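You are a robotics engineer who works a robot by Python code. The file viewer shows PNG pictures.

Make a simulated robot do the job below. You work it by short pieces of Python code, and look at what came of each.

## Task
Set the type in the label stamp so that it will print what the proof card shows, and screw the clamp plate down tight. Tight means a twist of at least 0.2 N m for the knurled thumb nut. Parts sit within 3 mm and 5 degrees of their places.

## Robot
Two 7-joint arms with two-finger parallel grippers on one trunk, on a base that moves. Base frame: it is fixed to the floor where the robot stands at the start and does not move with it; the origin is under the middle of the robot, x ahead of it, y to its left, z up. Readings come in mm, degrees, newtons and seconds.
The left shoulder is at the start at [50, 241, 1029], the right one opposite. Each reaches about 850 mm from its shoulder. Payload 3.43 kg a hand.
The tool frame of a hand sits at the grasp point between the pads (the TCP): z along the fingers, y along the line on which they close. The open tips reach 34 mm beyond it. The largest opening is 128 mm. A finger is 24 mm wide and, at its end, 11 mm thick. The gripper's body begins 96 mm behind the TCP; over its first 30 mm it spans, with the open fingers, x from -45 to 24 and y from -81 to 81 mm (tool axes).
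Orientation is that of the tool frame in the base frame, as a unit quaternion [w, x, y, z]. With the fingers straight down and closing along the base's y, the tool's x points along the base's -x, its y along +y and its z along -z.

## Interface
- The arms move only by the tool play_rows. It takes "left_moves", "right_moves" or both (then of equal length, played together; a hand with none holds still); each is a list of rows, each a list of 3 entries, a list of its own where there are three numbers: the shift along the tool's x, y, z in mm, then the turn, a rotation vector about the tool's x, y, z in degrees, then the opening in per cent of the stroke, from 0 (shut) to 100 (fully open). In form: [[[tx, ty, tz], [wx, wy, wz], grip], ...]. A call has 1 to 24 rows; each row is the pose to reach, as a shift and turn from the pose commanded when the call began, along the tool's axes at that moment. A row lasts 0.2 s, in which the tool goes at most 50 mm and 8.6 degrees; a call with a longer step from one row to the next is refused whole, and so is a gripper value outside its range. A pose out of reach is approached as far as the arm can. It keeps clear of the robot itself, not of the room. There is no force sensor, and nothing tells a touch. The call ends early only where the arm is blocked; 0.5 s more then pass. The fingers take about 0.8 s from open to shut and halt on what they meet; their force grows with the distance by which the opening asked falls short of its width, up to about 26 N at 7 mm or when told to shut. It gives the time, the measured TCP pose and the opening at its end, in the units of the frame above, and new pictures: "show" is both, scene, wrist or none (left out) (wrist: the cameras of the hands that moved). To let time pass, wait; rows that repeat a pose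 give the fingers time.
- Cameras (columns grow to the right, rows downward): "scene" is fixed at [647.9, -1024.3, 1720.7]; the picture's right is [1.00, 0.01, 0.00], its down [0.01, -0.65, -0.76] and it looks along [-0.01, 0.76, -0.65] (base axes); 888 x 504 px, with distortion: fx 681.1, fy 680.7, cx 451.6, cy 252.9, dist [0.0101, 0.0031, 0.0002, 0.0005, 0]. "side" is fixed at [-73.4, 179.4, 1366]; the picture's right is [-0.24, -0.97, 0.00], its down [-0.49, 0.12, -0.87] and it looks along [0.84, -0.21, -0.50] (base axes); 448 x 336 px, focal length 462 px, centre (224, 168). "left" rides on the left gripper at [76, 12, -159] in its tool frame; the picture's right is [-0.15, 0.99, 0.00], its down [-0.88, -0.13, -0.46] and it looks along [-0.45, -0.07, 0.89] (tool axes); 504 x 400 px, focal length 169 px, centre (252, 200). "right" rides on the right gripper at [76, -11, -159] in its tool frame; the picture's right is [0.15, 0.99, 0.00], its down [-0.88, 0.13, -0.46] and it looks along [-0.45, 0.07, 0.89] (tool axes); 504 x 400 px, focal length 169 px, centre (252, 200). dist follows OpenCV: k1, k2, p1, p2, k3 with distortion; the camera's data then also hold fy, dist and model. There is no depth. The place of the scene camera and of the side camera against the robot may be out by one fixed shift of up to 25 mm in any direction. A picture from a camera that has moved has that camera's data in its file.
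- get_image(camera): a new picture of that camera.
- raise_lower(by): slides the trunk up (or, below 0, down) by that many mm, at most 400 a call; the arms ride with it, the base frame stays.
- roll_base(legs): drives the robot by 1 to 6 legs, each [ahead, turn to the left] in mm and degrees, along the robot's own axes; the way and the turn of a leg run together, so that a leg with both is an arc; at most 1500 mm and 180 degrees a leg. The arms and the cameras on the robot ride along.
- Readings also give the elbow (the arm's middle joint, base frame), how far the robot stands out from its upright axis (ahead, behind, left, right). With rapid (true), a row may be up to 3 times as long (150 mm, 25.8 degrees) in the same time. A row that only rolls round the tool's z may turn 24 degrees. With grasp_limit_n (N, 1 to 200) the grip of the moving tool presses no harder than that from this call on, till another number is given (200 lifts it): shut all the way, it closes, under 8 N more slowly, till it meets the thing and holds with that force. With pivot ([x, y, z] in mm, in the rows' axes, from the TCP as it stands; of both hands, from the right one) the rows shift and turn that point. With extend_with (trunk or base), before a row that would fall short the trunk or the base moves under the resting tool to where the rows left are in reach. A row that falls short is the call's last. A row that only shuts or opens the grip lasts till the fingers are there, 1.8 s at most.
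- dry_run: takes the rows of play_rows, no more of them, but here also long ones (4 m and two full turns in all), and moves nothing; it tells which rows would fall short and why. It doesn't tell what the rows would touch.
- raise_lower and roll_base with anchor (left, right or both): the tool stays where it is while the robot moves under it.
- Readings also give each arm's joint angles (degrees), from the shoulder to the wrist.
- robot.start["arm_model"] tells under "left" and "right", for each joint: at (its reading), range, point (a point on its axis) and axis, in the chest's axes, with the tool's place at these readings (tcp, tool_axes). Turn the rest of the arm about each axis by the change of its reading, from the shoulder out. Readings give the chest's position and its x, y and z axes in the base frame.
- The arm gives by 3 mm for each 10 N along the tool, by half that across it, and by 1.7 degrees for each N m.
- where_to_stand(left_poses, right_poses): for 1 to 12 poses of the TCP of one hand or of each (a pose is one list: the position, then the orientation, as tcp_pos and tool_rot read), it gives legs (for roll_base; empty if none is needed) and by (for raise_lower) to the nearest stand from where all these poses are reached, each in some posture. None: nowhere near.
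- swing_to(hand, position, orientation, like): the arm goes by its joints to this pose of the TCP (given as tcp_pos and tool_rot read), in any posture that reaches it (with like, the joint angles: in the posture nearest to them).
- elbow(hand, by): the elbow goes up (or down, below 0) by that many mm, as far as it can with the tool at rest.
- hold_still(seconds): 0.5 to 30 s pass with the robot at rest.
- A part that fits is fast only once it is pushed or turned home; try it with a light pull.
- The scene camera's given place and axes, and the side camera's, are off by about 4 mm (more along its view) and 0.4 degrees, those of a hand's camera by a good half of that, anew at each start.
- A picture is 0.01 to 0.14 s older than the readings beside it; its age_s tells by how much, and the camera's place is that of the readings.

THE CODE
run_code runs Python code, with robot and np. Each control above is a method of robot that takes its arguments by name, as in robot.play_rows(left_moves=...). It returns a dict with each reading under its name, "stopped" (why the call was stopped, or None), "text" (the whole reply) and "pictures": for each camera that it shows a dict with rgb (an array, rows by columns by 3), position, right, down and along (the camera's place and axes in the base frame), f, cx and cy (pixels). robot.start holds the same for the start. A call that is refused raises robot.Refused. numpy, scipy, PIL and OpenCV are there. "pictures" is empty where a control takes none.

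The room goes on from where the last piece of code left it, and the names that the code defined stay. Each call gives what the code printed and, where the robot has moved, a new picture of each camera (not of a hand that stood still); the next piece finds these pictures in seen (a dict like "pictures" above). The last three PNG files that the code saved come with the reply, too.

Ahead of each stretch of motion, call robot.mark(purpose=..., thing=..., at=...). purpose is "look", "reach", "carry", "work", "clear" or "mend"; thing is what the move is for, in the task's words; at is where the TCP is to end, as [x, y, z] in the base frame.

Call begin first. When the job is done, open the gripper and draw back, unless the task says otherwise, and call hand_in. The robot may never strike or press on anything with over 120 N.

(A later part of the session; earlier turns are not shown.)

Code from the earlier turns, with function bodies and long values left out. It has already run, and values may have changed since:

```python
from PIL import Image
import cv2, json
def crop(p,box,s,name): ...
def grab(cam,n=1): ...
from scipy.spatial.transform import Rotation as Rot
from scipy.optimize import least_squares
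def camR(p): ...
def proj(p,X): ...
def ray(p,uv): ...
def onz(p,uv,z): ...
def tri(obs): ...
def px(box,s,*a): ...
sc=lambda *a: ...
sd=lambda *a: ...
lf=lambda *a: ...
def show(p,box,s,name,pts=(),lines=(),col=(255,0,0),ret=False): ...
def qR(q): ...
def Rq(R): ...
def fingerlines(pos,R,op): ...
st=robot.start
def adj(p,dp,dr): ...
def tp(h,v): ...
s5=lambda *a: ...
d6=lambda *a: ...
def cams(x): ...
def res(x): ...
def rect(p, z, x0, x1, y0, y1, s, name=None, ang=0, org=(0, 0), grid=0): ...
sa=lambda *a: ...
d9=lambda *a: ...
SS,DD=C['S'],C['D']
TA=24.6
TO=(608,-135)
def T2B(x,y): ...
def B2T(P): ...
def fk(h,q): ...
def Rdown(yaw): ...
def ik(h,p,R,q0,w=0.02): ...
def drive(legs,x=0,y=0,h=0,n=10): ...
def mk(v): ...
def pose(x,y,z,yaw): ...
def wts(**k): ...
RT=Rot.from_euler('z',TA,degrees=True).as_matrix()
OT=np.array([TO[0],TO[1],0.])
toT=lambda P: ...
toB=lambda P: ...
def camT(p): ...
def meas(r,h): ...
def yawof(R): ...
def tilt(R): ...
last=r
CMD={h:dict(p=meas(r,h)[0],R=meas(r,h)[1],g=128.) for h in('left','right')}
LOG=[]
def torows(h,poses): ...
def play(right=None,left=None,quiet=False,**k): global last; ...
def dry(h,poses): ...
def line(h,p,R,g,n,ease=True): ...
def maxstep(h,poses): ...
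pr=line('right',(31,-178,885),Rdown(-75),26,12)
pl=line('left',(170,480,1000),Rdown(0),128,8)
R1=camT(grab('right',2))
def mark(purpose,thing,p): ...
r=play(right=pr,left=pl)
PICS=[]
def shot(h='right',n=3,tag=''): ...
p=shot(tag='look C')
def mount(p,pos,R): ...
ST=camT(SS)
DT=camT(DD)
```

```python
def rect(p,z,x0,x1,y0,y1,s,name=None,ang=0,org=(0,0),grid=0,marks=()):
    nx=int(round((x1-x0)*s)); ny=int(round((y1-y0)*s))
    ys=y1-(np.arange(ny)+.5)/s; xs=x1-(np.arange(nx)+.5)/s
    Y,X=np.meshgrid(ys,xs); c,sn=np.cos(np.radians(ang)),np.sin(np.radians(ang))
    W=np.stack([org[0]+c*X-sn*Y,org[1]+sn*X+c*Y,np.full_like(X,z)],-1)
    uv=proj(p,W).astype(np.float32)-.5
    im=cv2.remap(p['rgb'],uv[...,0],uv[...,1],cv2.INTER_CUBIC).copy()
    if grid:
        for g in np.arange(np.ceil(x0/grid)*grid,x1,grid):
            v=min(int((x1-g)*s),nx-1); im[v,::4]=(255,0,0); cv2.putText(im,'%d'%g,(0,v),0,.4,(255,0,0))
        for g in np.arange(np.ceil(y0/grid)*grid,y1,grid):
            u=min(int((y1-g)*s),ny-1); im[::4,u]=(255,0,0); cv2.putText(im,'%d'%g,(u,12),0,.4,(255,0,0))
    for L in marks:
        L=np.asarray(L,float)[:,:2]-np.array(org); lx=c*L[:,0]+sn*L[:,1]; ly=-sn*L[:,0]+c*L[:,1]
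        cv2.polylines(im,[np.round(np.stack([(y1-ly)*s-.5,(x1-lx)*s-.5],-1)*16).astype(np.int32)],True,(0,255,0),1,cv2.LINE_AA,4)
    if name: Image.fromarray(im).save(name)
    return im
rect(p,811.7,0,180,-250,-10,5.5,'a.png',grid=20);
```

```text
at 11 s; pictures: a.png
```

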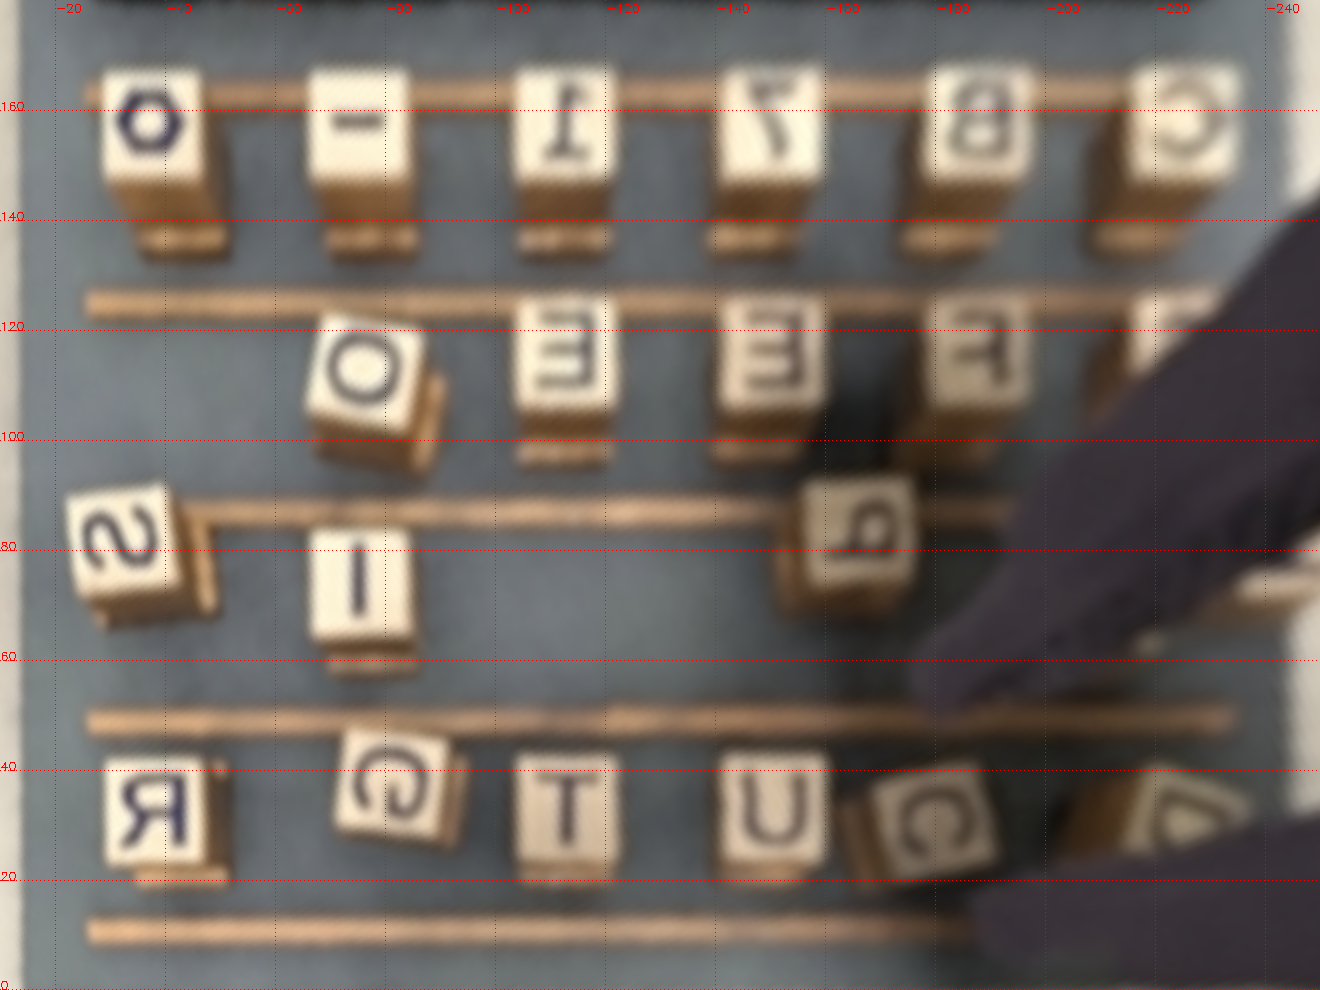

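```python
from scipy.ndimage import map_coordinates
MP=np.array([76.3,-11.8,-159.3])
Ms=[mount(p,*p['meas'])[1],mount(robot.start['pictures']['right'],np.array(st['right_tcp_pos']),qR(st['right_tool_rot']))[1],mount(R1,np.zeros(3),Rdown(0))[1]]
MOUNT={'right':[MP,Rot.from_matrix(np.array(Ms)).mean().as_matrix()]}
print(MOUNT['right'][1].round(4), [np.degrees(Rot.from_matrix(m@MOUNT['right'][1].T).as_rotvec()) for m in Ms])
def camof(p,pos=None,R=None,M=None):
    if pos is None: pos,R=p['cmd']['p'],p['cmd']['R']
    mp,mr=MOUNT[p.get('hand','right')] if M is None else M
    q=dict(p); q['position']=pos+R@mp; q['right'],q['down'],q['along']=mr@R.T; return q
def toolcam(p): return camof(p,np.zeros(3),np.eye(3))
def samp(p,X,ch=None):
    uv=proj(p,X)-.5
    img=p['rgb'].astype(np.float32); img=img[...,ch] if isinstance(ch,int) else img@np.array(ch if ch is not None else [1/3]*3,np.float32)
    return map_coordinates(img,[uv[...,1],uv[...,0]],order=3,mode='nearest')
def rot2(a): a=np.radians(a); return np.array([[np.cos(a),-np.sin(a)],[np.sin(a),np.cos(a)]])
def rectpts(x,y,a,hx=10,hy=9): return np.array([x,y])+np.array([(hx,hy),(hx,-hy),(-hx,-hy),(-hx,hy)])@rot2(a).T
def facefit(p,x,y,a,z,hx=10,hy=9,ch=2,it=4,sides=(0,1,2,3),free=True,W=2.6):
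    # a: direction of the letter's up axis (0 = +x)
    img=p['rgb'].astype(np.float32); img=img[...,ch] if isinstance(ch,int) else img@np.array(ch,np.float32)
    from scipy.ndimage import spline_filter
    img=spline_filter(img,3)
    v=np.array([x,y,a,hx,hy],float); ts=np.arange(-W,W+.01,.1)
    for k in range(it):
        R=rot2(v[2]); A=[];b=[]
        for si,(n,h,l,j) in enumerate([((1,0),v[3],v[4],3),((-1,0),v[3],v[4],3),((0,1),v[4],v[3],4),((0,-1),v[4],v[3],4)]):
            if si not in sides: continue
            n=np.array(n,float); t=np.array([-n[1],n[0]]); ss=np.linspace(-l+2.5,l-2.5,9)
            Q=(n*h)[None,None]+ss[:,None,None]*t+ts[None,:,None]*n
            X=np.concatenate([v[:2]+Q@R.T,np.full(Q.shape[:2]+(1,),z)],-1); uv=proj(p,X)-.5
            I=map_coordinates(img,[uv[...,1],uv[...,0]],order=3,prefilter=False,mode='nearest')
            G=np.clip(-np.gradient(I,axis=1),0,None)
            for s_,g in zip(ss,G):
                if g.max()<.4: continue
                g=np.clip(g-.5*g.max(),0,None); d=(g*ts).sum()/g.sum()
                row=np.zeros(5); row[:2]=R@n; row[2]=-s_*np.pi/180; row[j]=1; A.append(row); b.append(d)
        A=np.array(A);b=np.array(b); pw=.3 if free else 100
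        P=np.array([[0,0,0,pw,0],[0,0,0,0,pw]]); pb=pw*np.array([hx-v[3],hy-v[4]]); w=np.ones(len(b))
        for _ in range(4):
            d=np.linalg.lstsq(np.vstack([A*w[:,None],P]),np.concatenate([b*w,pb]),rcond=None)[0]; e=A@d-b; w=1/np.sqrt(1+(e/.25)**2)
        v+=d
    return v,float(np.sqrt(np.mean(e**2)))
TY0={'hex':(158,-37.5,0),'-':(158,-75,0),'1':(158,-112,0),'7':(158,-150,0),'B':(158,-187,0),'C1':(158,-225,0),'O':(113,-76,79),'E1':(116,-113,0),'E2':(116,-150,0),'F':(116,-187,0),'G1':(116,-225,0),
'S':(82,-32,98),'I':(74,-75,0),'P':(83.5,-166,-87),'L':(70,-210,-90),'K':(82,-243,-88),'R':(33,-38,0),'G2':(37.5,-81,82),'T':(33,-113,0),'U':(33,-150,0),'C2':(30.5,-179.5,103),'D':(29,-224,68)}
pc=camof(p); FS={}
for k,(x,y,a) in TY0.items():
    FS[k]=facefit(ST,x+1,y+1,a,811.7,W=3.5)
    print(k,facefit(pc,x,y,a,811.7) if k not in('L','K','D','G1') else '',FS[k])
tc=toolcam(p)
show(tc,(205,160,315,250),11,'a.png',lines=fingerlines((0,0,0),np.eye(3),26))
show(toolcam(R1),(150,150,360,250),7,'b.png',lines=fingerlines((0,0,0),np.eye(3),128))
```

```text
[[ 0.14  0.99 -0.  ]
 [-0.88  0.13 -0.46]
 [-0.45  0.07  0.89]] [array([-0.02,  0.06,  0.16]), array([ 0.05, -0.04, -0.2 ]), array([-0.03, -0.02,  0.04])]
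hex (array([157.01, -36.61,   0.57,   9.63,   8.75]), 0.09693053078783778) (array([159.2 , -34.79,  -0.76,   9.63,   9.28]), 0.3501629675558144)
- (array([157.07, -73.87,   0.48,   9.68,   8.77]), 0.06191680944551919) (array([159.3 , -72.62,  -0.06,   9.61,   9.26]), 0.19718562159331837)
1 (array([ 157.27, -111.19,    0.12,    9.98,    8.87]), 0.15662400065298845) (array([ 159.49, -110.62,    0.25,    9.76,    9.2 ]), 0.2591720547839918)
7 (array([ 157.66, -148.57,    0.88,   10.17,    8.96]), 0.2378861984627422) (array([ 160.13, -148.59,    0.44,    9.96,    9.13]), 0.244579122382164)
B (array([ 157.86, -186.19,   -1.51,   10.28,    9.3 ]), 0.2746004116568082) (array([ 160.3 , -186.65,   -1.44,   10.06,    9.27]), 0.33308027489885356)
C1 (array([ 158.  , -223.44,   -2.04,   10.26,    9.47]), 0.3699683005036148) (array([ 160.41, -224.65,    0.47,    9.85,    9.19]), 0.24606615691051026)
O (array([112.48, -75.1 ,  79.67,   9.31,   9.14]), 0.13560393490408446) (array([114.07, -74.11,  78.96,   9.76,   8.97]), 0.726422191436915)
E1 (array([ 116.08, -111.45,    0.38,   10.15,    8.9 ]), 0.1510815422861333) (array([ 117.94, -110.87,   -0.4 ,   10.14,    9.2 ]), 0.23989516254189616)
E2 (array([ 116.31, -148.9 ,    0.32,   10.14,    9.06]), 0.18028373026776734) (array([ 118.14, -148.63,    0.52,   10.09,    9.27]), 0.2178797496032825)
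F (array([ 116.73, -185.99,    0.96,   10.15,    9.08]), 0.2243388083150878) (array([ 118.38, -186.71,    0.35,    9.93,    9.09]), 0.272978835228453)
G1  (array([ 118.33, -224.62,    0.18,    9.68,    9.19]), 0.35659135752800264)
S (array([ 81.76, -31.32,  97.07,   9.17,   8.9 ]), 0.06782760019853452) (array([ 83.04, -29.8 ,  95.9 ,   9.42,   9.1 ]), 1.0330419804097413)
I (array([ 74.15, -74.34,   1.  ,   9.51,   8.73]), 0.07688236492829818) (array([ 75.39, -72.8 ,  -0.48,   9.41,   9.25]), 0.2483925965745758)
P (array([  83.87, -164.63,  -86.63,    9.73,    9.19]), 0.1638941068915324) (array([  84.93, -164.89,  -87.76,    9.61,    9.08]), 0.28290567570772907)
L  (array([  71.55, -210.46,  -90.94,    9.71,    8.98]), 0.20036989562540686)
K  (array([  82.84, -243.81,  -86.75,    9.59,    9.12]), 0.2084535784323182)
R (array([ 33.14, -37.35,   1.15,   9.31,   8.74]), 0.07367659729662199) (array([ 33.34, -35.41,   0.76,   9.72,   9.37]), 0.49022813418468214)
G2 (array([ 38.15, -79.97,  83.31,   9.21,   8.77]), 0.09357580376925222) (array([ 38.54, -78.66,  81.56,   9.87,   9.03]), 0.6386202840237688)
T (array([  33.69, -111.74,    0.42,    9.34,    8.9 ]), 0.08326651179560757) (array([  33.61, -110.85,    0.76,    9.74,    9.29]), 0.21604750111333887)
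U (array([  33.82, -149.17,   -0.39,    9.46,    9.16]), 0.12831508229526714) (array([  33.62, -148.83,    0.1 ,    9.52,    9.44]), 0.2722598146028401)
C2 (array([  31.32, -178.16,  103.49,    9.66,    9.32]), 0.20576831564414508) (array([  31.64, -178.35,  103.9 ,    9.74,    9.26]), 0.19728892545488902)
D  (array([  30.57, -224.21,   70.32,   10.06,    8.85]), 0.2709053177188888)
at 11 s; pictures: a.png, b.png
```

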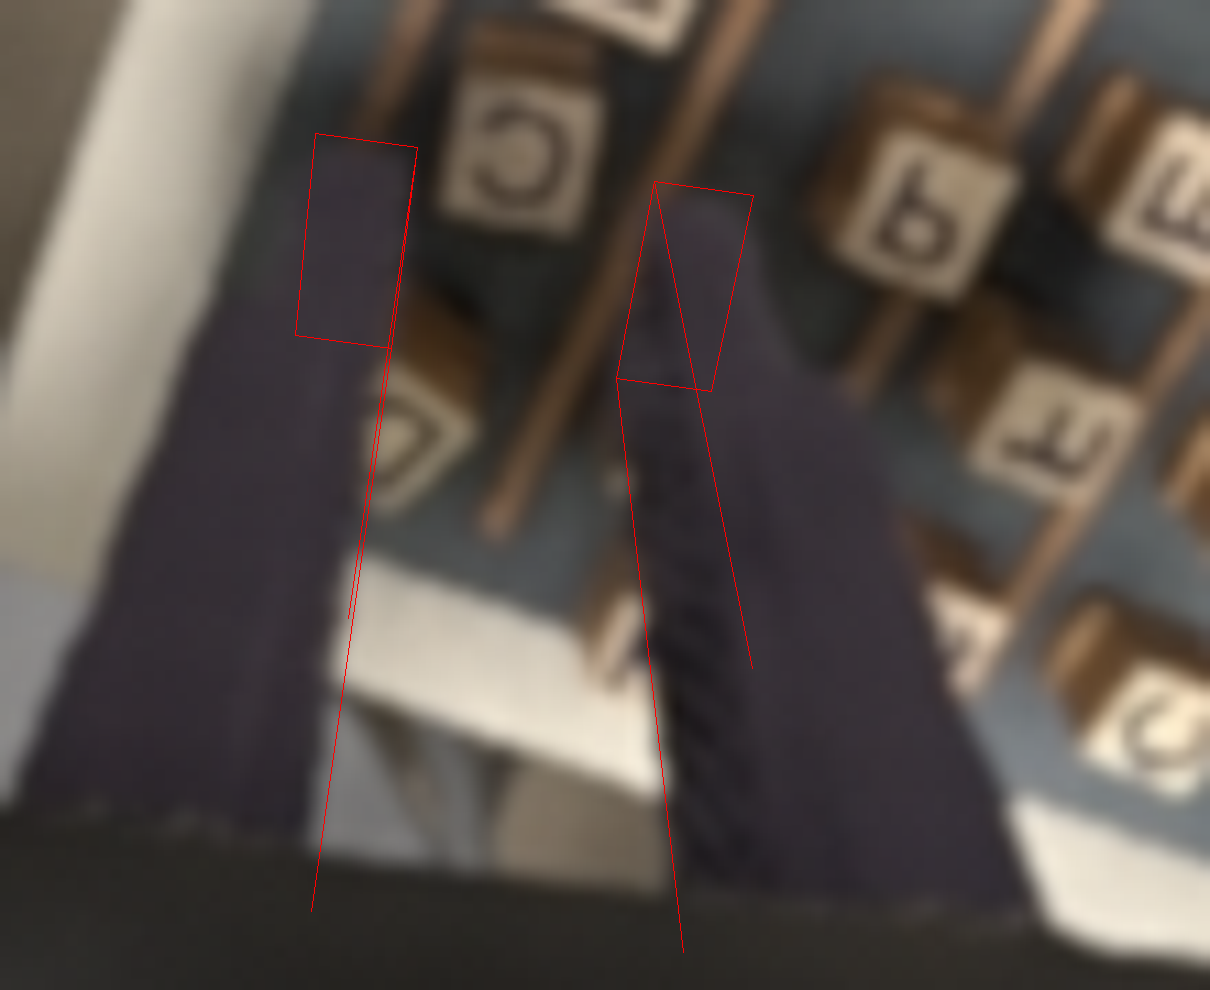

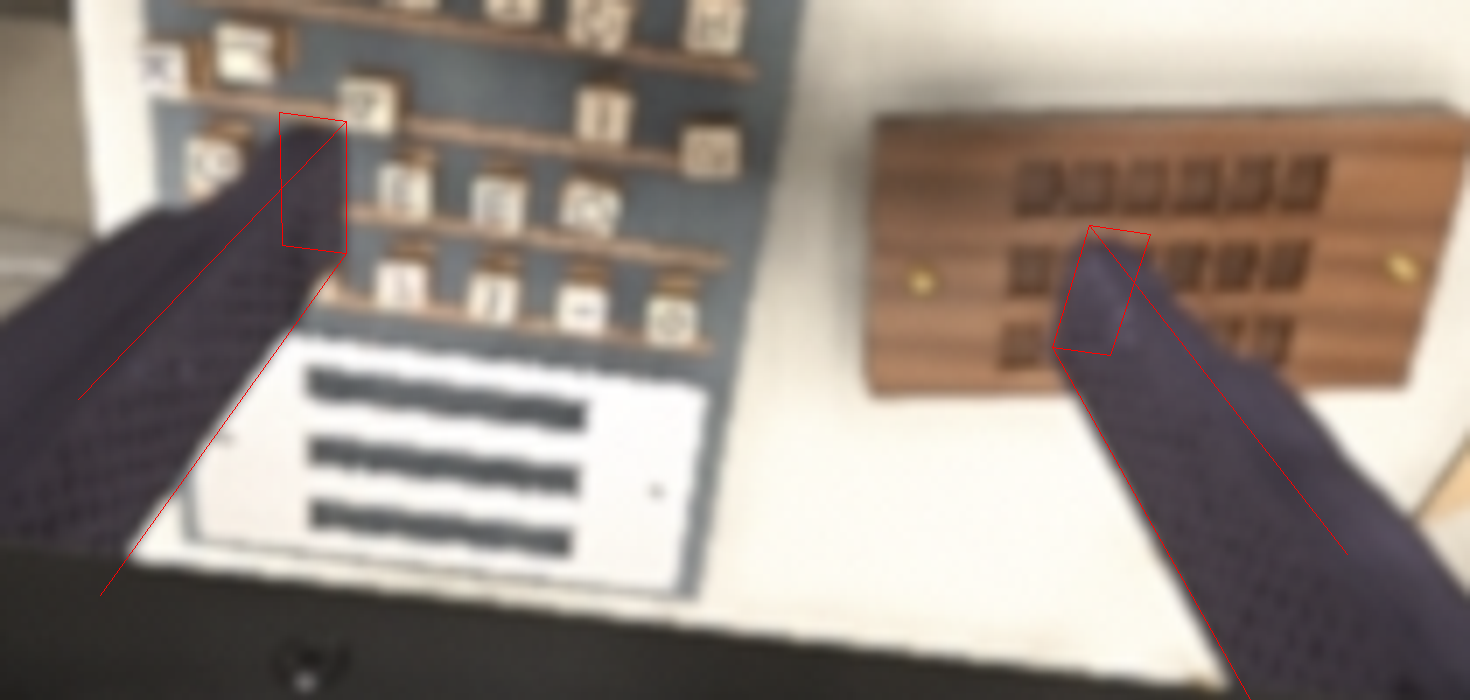

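```python
GRID={'hex':(3,0),'-':(3,1),'1':(3,2),'7':(3,3),'B':(3,4),'C1':(3,5),'E1':(2,2),'E2':(2,3),'F':(2,4),'G1':(2,5),'I':(1,1),'R':(0,0),'T':(0,2),'U':(0,3)}
obs={}
for k in GRID:
    if k=='G1': continue
    v,e=facefit(pc,*TY0[k],811.7,hx=9.5); obs[k]=proj(pc,[v[0],v[1],811.7])
def rr(x,tiltw):
    q=adj(pc,np.zeros(3),x[4:6].tolist()+[0]); r=[]
    for k,uv in obs.items():
        i,j=GRID[k]; XY=x[:2]+rot2(x[3])@np.array([42*i,-38*j]); r.append((proj(q,[*XY,x[2]])-uv)/.15)
    return np.concatenate(r+[x[4:6]/tiltw])
for tw in(.001,.3):
    s=least_squares(rr,[33,-37,811,0,0,0],args=(tw,)); print(s.x,np.std(s.fun)*.15)
show(ST|{'rgb':grab('scene',3)['rgb']},(460,290,540,390),10,'a.png',lines=fingerlines(CMD['right']['p'],CMD['right']['R'],26))
```

```text
[ 33.72 -36.02 807.55   0.33   0.     0.  ] 0.09922184732282198
[ 33.13 -35.36 807.14   0.29   0.14   0.16] 0.08868654374388545
at 11 s; pictures: a.png
```

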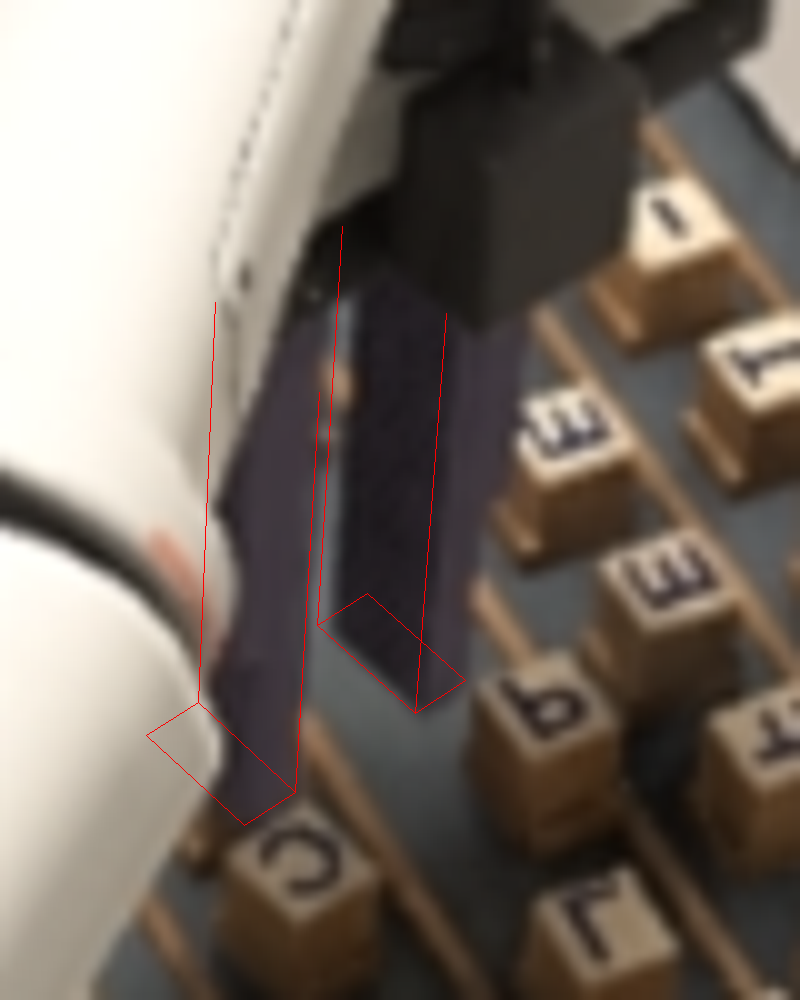

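```python
ZF=807.5
TY={}
for k,(x,y,a) in TY0.items():
    if k not in('L','K','D','G1'):
        X=onz(pc,proj(pc,[x,y,811.7]),ZF); TY[k]=facefit(pc,X[0],X[1],a,ZF,hx=9.5)[0][:3]
ks=list(TY); A=np.array([FS[k][0][:2] for k in ks]); B=np.array([TY[k][:2] for k in ks])
s=least_squares(lambda v:(A@rot2(v[2]).T+v[:2]-B).ravel(),[0,0,0]); S2H=s.x; print(S2H,np.std(s.fun))
s2h=lambda P:rot2(S2H[2])@np.asarray(P)[:2]+S2H[:2]
for k in('L','K','D','G1'): TY[k]=np.array([*s2h(FS[k][0][:2]),FS[k][0][2]+S2H[2]])
for k,(i,j) in GRID.items(): TY[k]=np.array([*(np.array([33.72,-36.02])+rot2(.33)@np.array([42*i,-38*j])),.33])
for k in TY: print(k,TY[k])
s1=toT([580.73,140.87,817.83]); s2=toT([693.03,-23.89,818.07]); c0=(s1+s2)[:2]/2; a0=np.degrees(np.arctan2(*(s1-s2)[[1,0]]))-90; print(c0,a0)
rect(ST,805.5,-70,70,-130,130,5,'a.png',ang=a0,org=c0,grid=10)
rect(DT,805.5,-70,70,-130,130,5,'b.png',ang=a0,org=c0,grid=10);
```

```text
[ 0.34 -0.83  0.04] 0.20908730080564383
hex [159.72 -35.29   0.33]
- [159.94 -73.29   0.33]
1 [ 160.16 -111.29    0.33]
7 [ 160.37 -149.29    0.33]
B [ 160.59 -187.29    0.33]
C1 [ 160.81 -225.29    0.33]
O [114.51 -74.52  79.67]
E1 [ 118.16 -111.53    0.33]
E2 [ 118.38 -149.53    0.33]
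F [ 118.59 -187.53    0.33]
S [ 83.24 -29.95  97.08]
I [ 75.94 -73.78   0.33]
P [  85.38 -165.66  -86.64]
R [ 33.72 -36.02   0.33]
G2 [ 38.85 -79.47  83.31]
T [  34.16 -112.02    0.33]
U [  34.38 -150.02    0.33]
C2 [  31.89 -179.44  103.49]
L [  72.05 -211.24  -90.9 ]
K [  83.36 -244.59  -86.71]
D [  31.08 -225.02   70.36]
G1 [ 118.81 -225.53    0.33]
[106.8  163.91] 9.678243576584464
at 11 s; pictures: a.png, b.png
```

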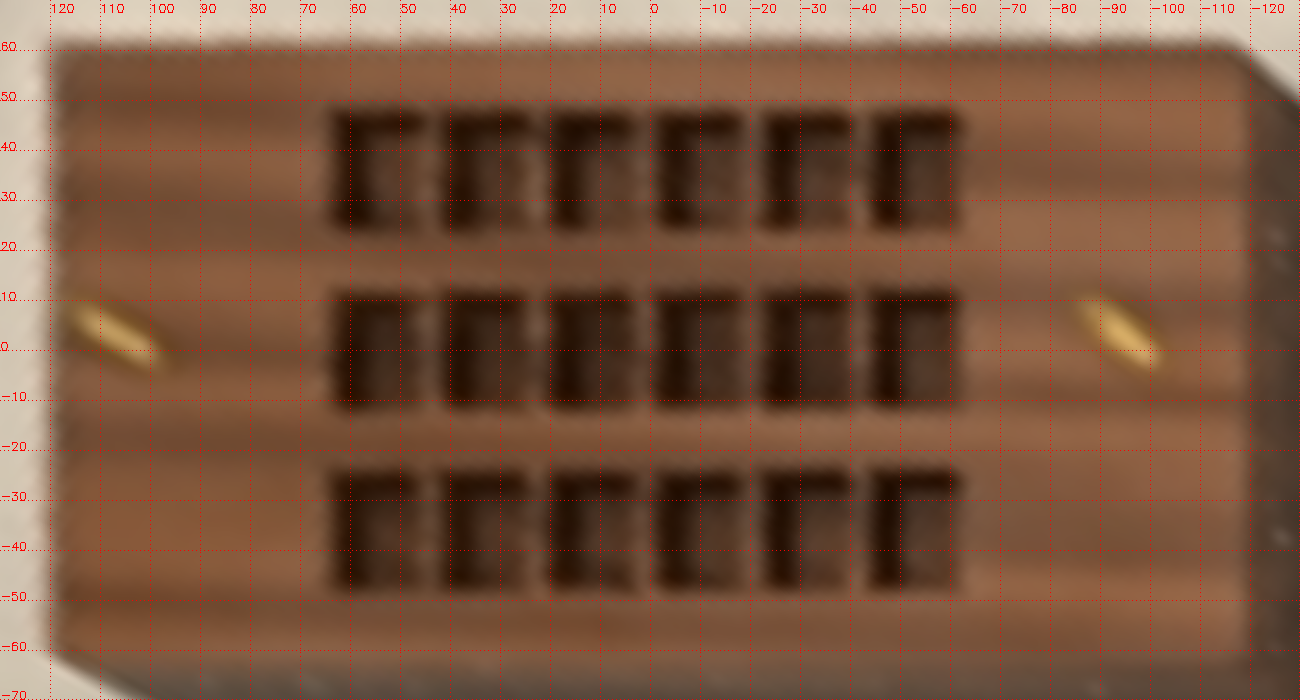

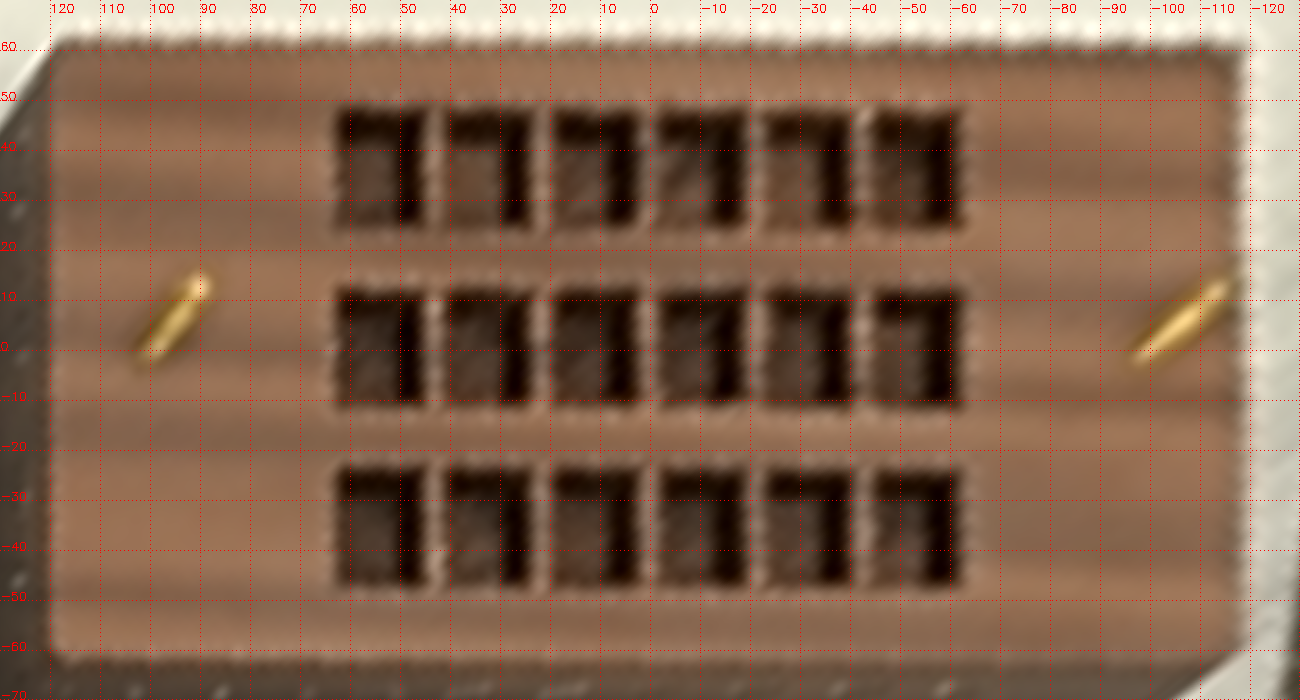

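```python
sm=lambda t:np.clip(t,0,1)**2*(3-2*np.clip(t,0,1))
def timed(P,Y,G,vmax=225,amax=600,wmax=41,vend=None,Rf=None):
    # dense path -> rows of 0.2 s
    P=np.array(P,float);Y=np.array(Y,float);G=np.array(G,float)
    ds=np.maximum(np.linalg.norm(np.diff(P,axis=0),axis=1),np.abs(np.diff(Y))*vmax/wmax)+1e-9; s=np.r_[0,np.cumsum(ds)]
    v=np.minimum(vmax,np.minimum(np.sqrt(2*amax*(s+.5)),np.sqrt(2*(vend or amax)*(s[-1]-s+.5))))
    t=np.r_[0,np.cumsum(ds/(.5*(v[1:]+v[:-1])))]; n=max(1,int(np.ceil(t[-1]/.2))); tt=np.linspace(0,t[-1],n+1)[1:]
    Rf=Rf or Rdown
    return [(np.array([np.interp(a,t,P[:,i]) for i in range(3)]),Rf(np.interp(a,t,Y)),float(np.interp(a,t,G))) for a in tt]
def arc(p0,y0,g0,p1,y1,g1,zc0,zc1,ztop,**k):
    # straight up to zc0, over at ztop, straight down from zc1
    p0=np.array(p0,float);p1=np.array(p1,float); P=[];H=[]
    zc0=max(zc0,p0[2]); zc1=max(zc1,p1[2]); ztop=max(ztop,zc0,zc1); D=np.linalg.norm(p1[:2]-p0[:2]); b=min(.5,45/max(D,1))
    for z in np.linspace(p0[2],zc0,20): P.append(z);H.append(0)
    for u in np.linspace(0,np.pi/2,30): P.append(zc0+(ztop-zc0)*np.sin(u));H.append(b*(1-np.cos(u)))
    for u in np.linspace(b,1-b,80): P.append(ztop);H.append(u)
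    for u in np.linspace(np.pi/2,0,30): P.append(zc1+(ztop-zc1)*np.sin(u));H.append(1-b*(1-np.cos(u)))
    for z in np.linspace(zc1,p1[2],20): P.append(z);H.append(1)
    H=np.array(H); XY=p0[:2]+H[:,None]*(p1-p0)[:2]
    return timed(np.c_[XY,P],y0+(y1-y0)*H,g0+(g1-g0)*H,**k)
def straight(p0,y0,g0,p1,y1,g1,**k):
    u=np.linspace(0,1,60); return timed(np.array(p0)+u[:,None]*(np.array(p1,float)-np.array(p0)),y0+(y1-y0)*u,g0+(g1-g0)*u,**k)
YAW={'right':-75.,'left':0.}
def cur(h='right'):
    y=yawof(CMD[h]['R']); y+=360*np.round((YAW[h]-y)/360); YAW[h]=y; return CMD[h]['p'].copy(),y,CMD[h]['g']
def go(poses,h='right',**k):
    y=cur(h)[1]
    for _,R,_ in poses: a=yawof(R); y=a+360*np.round((y-a)/360)
    YAW[h]=y; return play(**{h:poses},**k)
def grip(g,h='right',**k): return play(**{h:[(CMD[h]['p'],CMD[h]['R'],g)]},**k)
STP=np.array([*s2h(c0),a0+S2H[2],ZF-6.2]); PITCH=21.6
def sock(row,pos,S=None):   # row 1 = far line, pos 1 = first letter of the print = right end
    S=STP if S is None else S
    return S[:2]+rot2(S[2])@np.array([36*(2-row),PITCH*(pos-3.5)])
ZP=ZF-11+34
x,y,a=TY['C2']; yaw=a-180
mark('reach','type C',(x,y,ZP))
go(straight(*cur(),(x,y,ZP),yaw,26,vmax=120,amax=300))
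p=shot(tag='at C2'); crop(p,(200,130,320,250),8,'a.png')
print(facefit(camof(p),x,y,a,ZF,hx=9.5))
```

```text
t12.4 right cmd [  31.89 -179.44  830.5 ] -76.5 err [ 0.14 -0.43  0.1 ] [-0.16  0.02  0.06] open 26.0 q [ 125   80 -120  129  -82   90  -56]
(array([  31.67, -180.29,  102.72,    9.68,    9.12]), 0.21670841049231937)
at 12 s; pictures: scene, right, side, a.png
```

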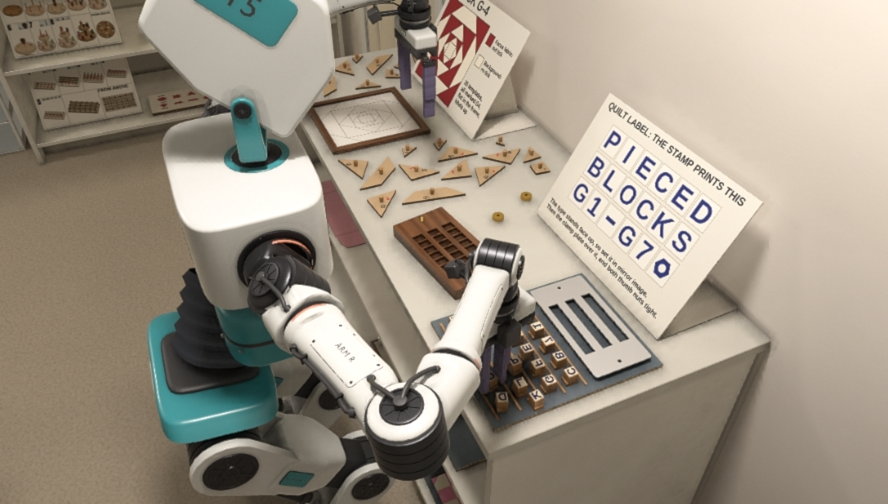

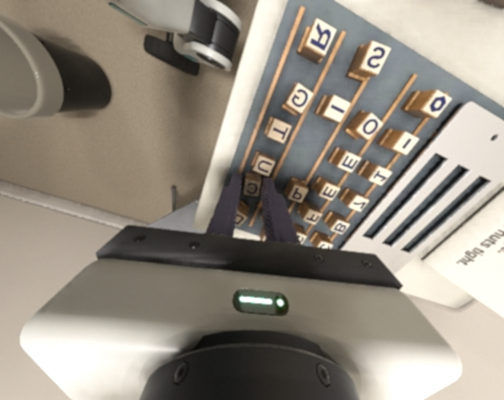

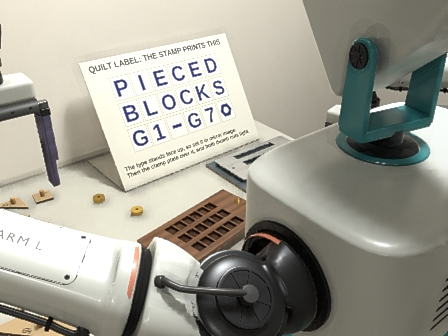

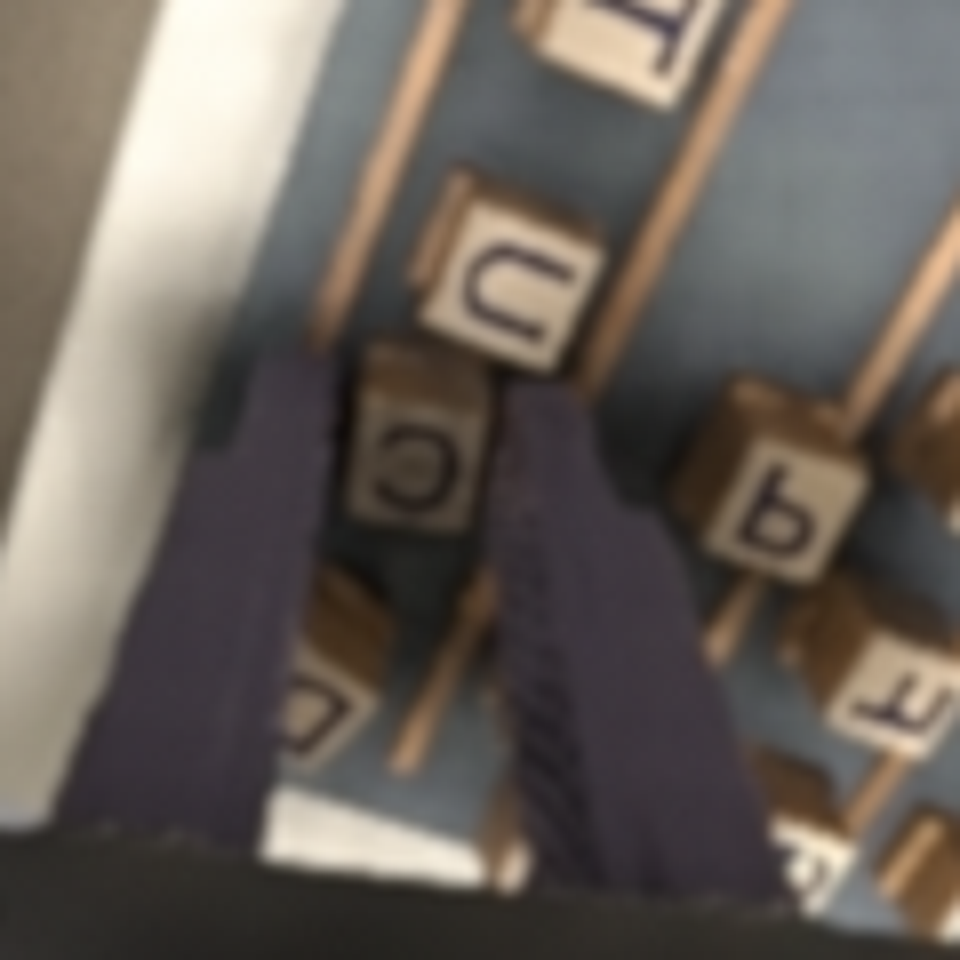

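```python
def traypnp(p,keys,tw=.3,z=None):
    pc=camof(p); obs={}
    for k in keys:
        v,e=facefit(pc,*TY[k],ZF,hx=9.5); obs[k]=proj(pc,[v[0],v[1],ZF])
    def rr(x):
        q=adj(pc,x[:3],x[3:6]); return np.concatenate([(proj(q,[*TY[k][:2],ZF])-uv)/.15 for k,uv in obs.items()]+[x[3:5]/tw])
    s=least_squares(rr,np.zeros(6)); return s.x,np.std(s.fun)*.15
for q in PICS[:2]:
    print(traypnp(q,['hex','-','1','7','E1','E2','I','R','T','U']),traypnp(q,['hex','-','1','7','E1','E2','I','R','T','U'],.001))
r=grip(8)
p=shot(tag='C2 gripped'); crop(p,(220,150,290,220),12,'a.png')
def held(p,off=0,side=False,**k):
    # face of the held piece in the tool frame (z along fingers)
    hx,hy=(9.5,9) if side else (9,9.5)
    v,e=facefit(toolcam(p),off,0,0,ZP-ZF,hx=hx,hy=hy,**k); return v,e
print(held(p,side=True))
```

```text
(array([ 0.63, -0.5 ,  0.41,  0.1 ,  0.16,  0.03]), np.float64(0.08596357540232726)) (array([-0.02, -0.02,  0.06,  0.  ,  0.  ,  0.  ]), np.float64(0.09337380996649641))
(array([-0.01,  0.78, -0.79, -0.14,  0.06,  0.35]), np.float64(0.06738196319564856)) (array([-0.15,  0.29, -1.01, -0.  ,  0.  ,  0.36]), np.float64(0.08097414206041104))
t13.2 right cmd [  31.89 -179.44  830.5 ] -76.5 err [ 0.1  -0.52  0.  ] [-0.16  0.02  0.06] open 16.7 q [ 125   80 -120  129  -82   90  -56]
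(array([-0.27, -4.61,  5.5 ,  9.76,  9.  ]), 0.9227756597653077)
at 13 s; pictures: scene, right, side, a.png
```

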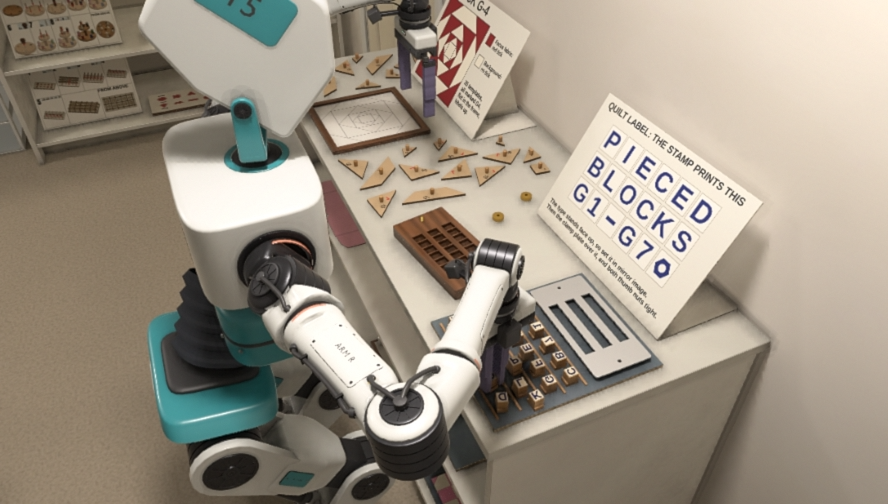

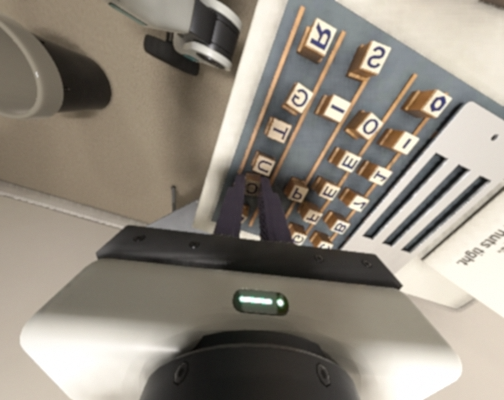

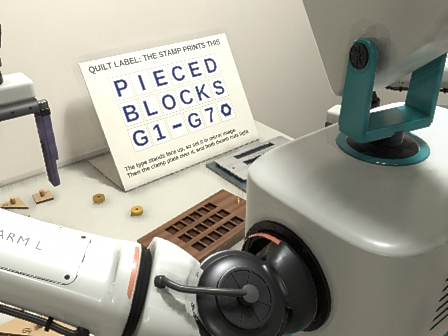

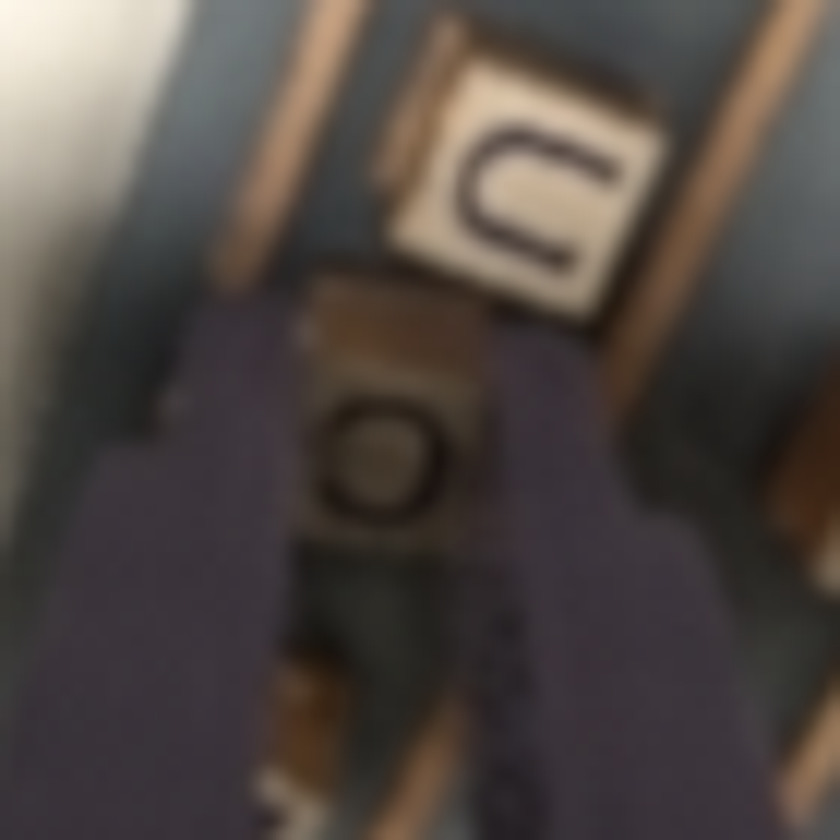

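```python
ZT=888
xy=sock(1,4); yaw=STP[2]-180
mark('carry','type C',(*xy,844))
P=arc(*cur(),(*xy,ZP+21.8+6),yaw,8,ZP+34,875,ZT); print(len(P),maxstep('right',P),dry('right',P))
go(P)
p=shot(n=4,tag='hover C2'); crop(p,(150,90,370,250),6,'a.png')
def sockmarks(S=None,hx=12.5,hy=9.6):
    S=STP if S is None else S
    return [rectpts(*sock(r_,c_,S),S[2],hx,hy) for r_ in(1,2,3) for c_ in range(1,7)]
rect(camof(p),STP[3],-70,70,-130,130,5,'b.png',ang=STP[2],org=STP[:2],marks=sockmarks());
```

```text
15 (np.float64(33.94129364010436), np.float64(7.76655110100139)) every row is in reach
t16.7 right cmd [140.69 179.87 858.3 ] -170.3 err [-1.19 -0.57 -0.6 ] [ 0.18 -0.37 -0.13] open 16.7 q [ 121    3 -117   86  -55   71   60]
at 17 s; pictures: scene, right, side, a.png, b.png
```

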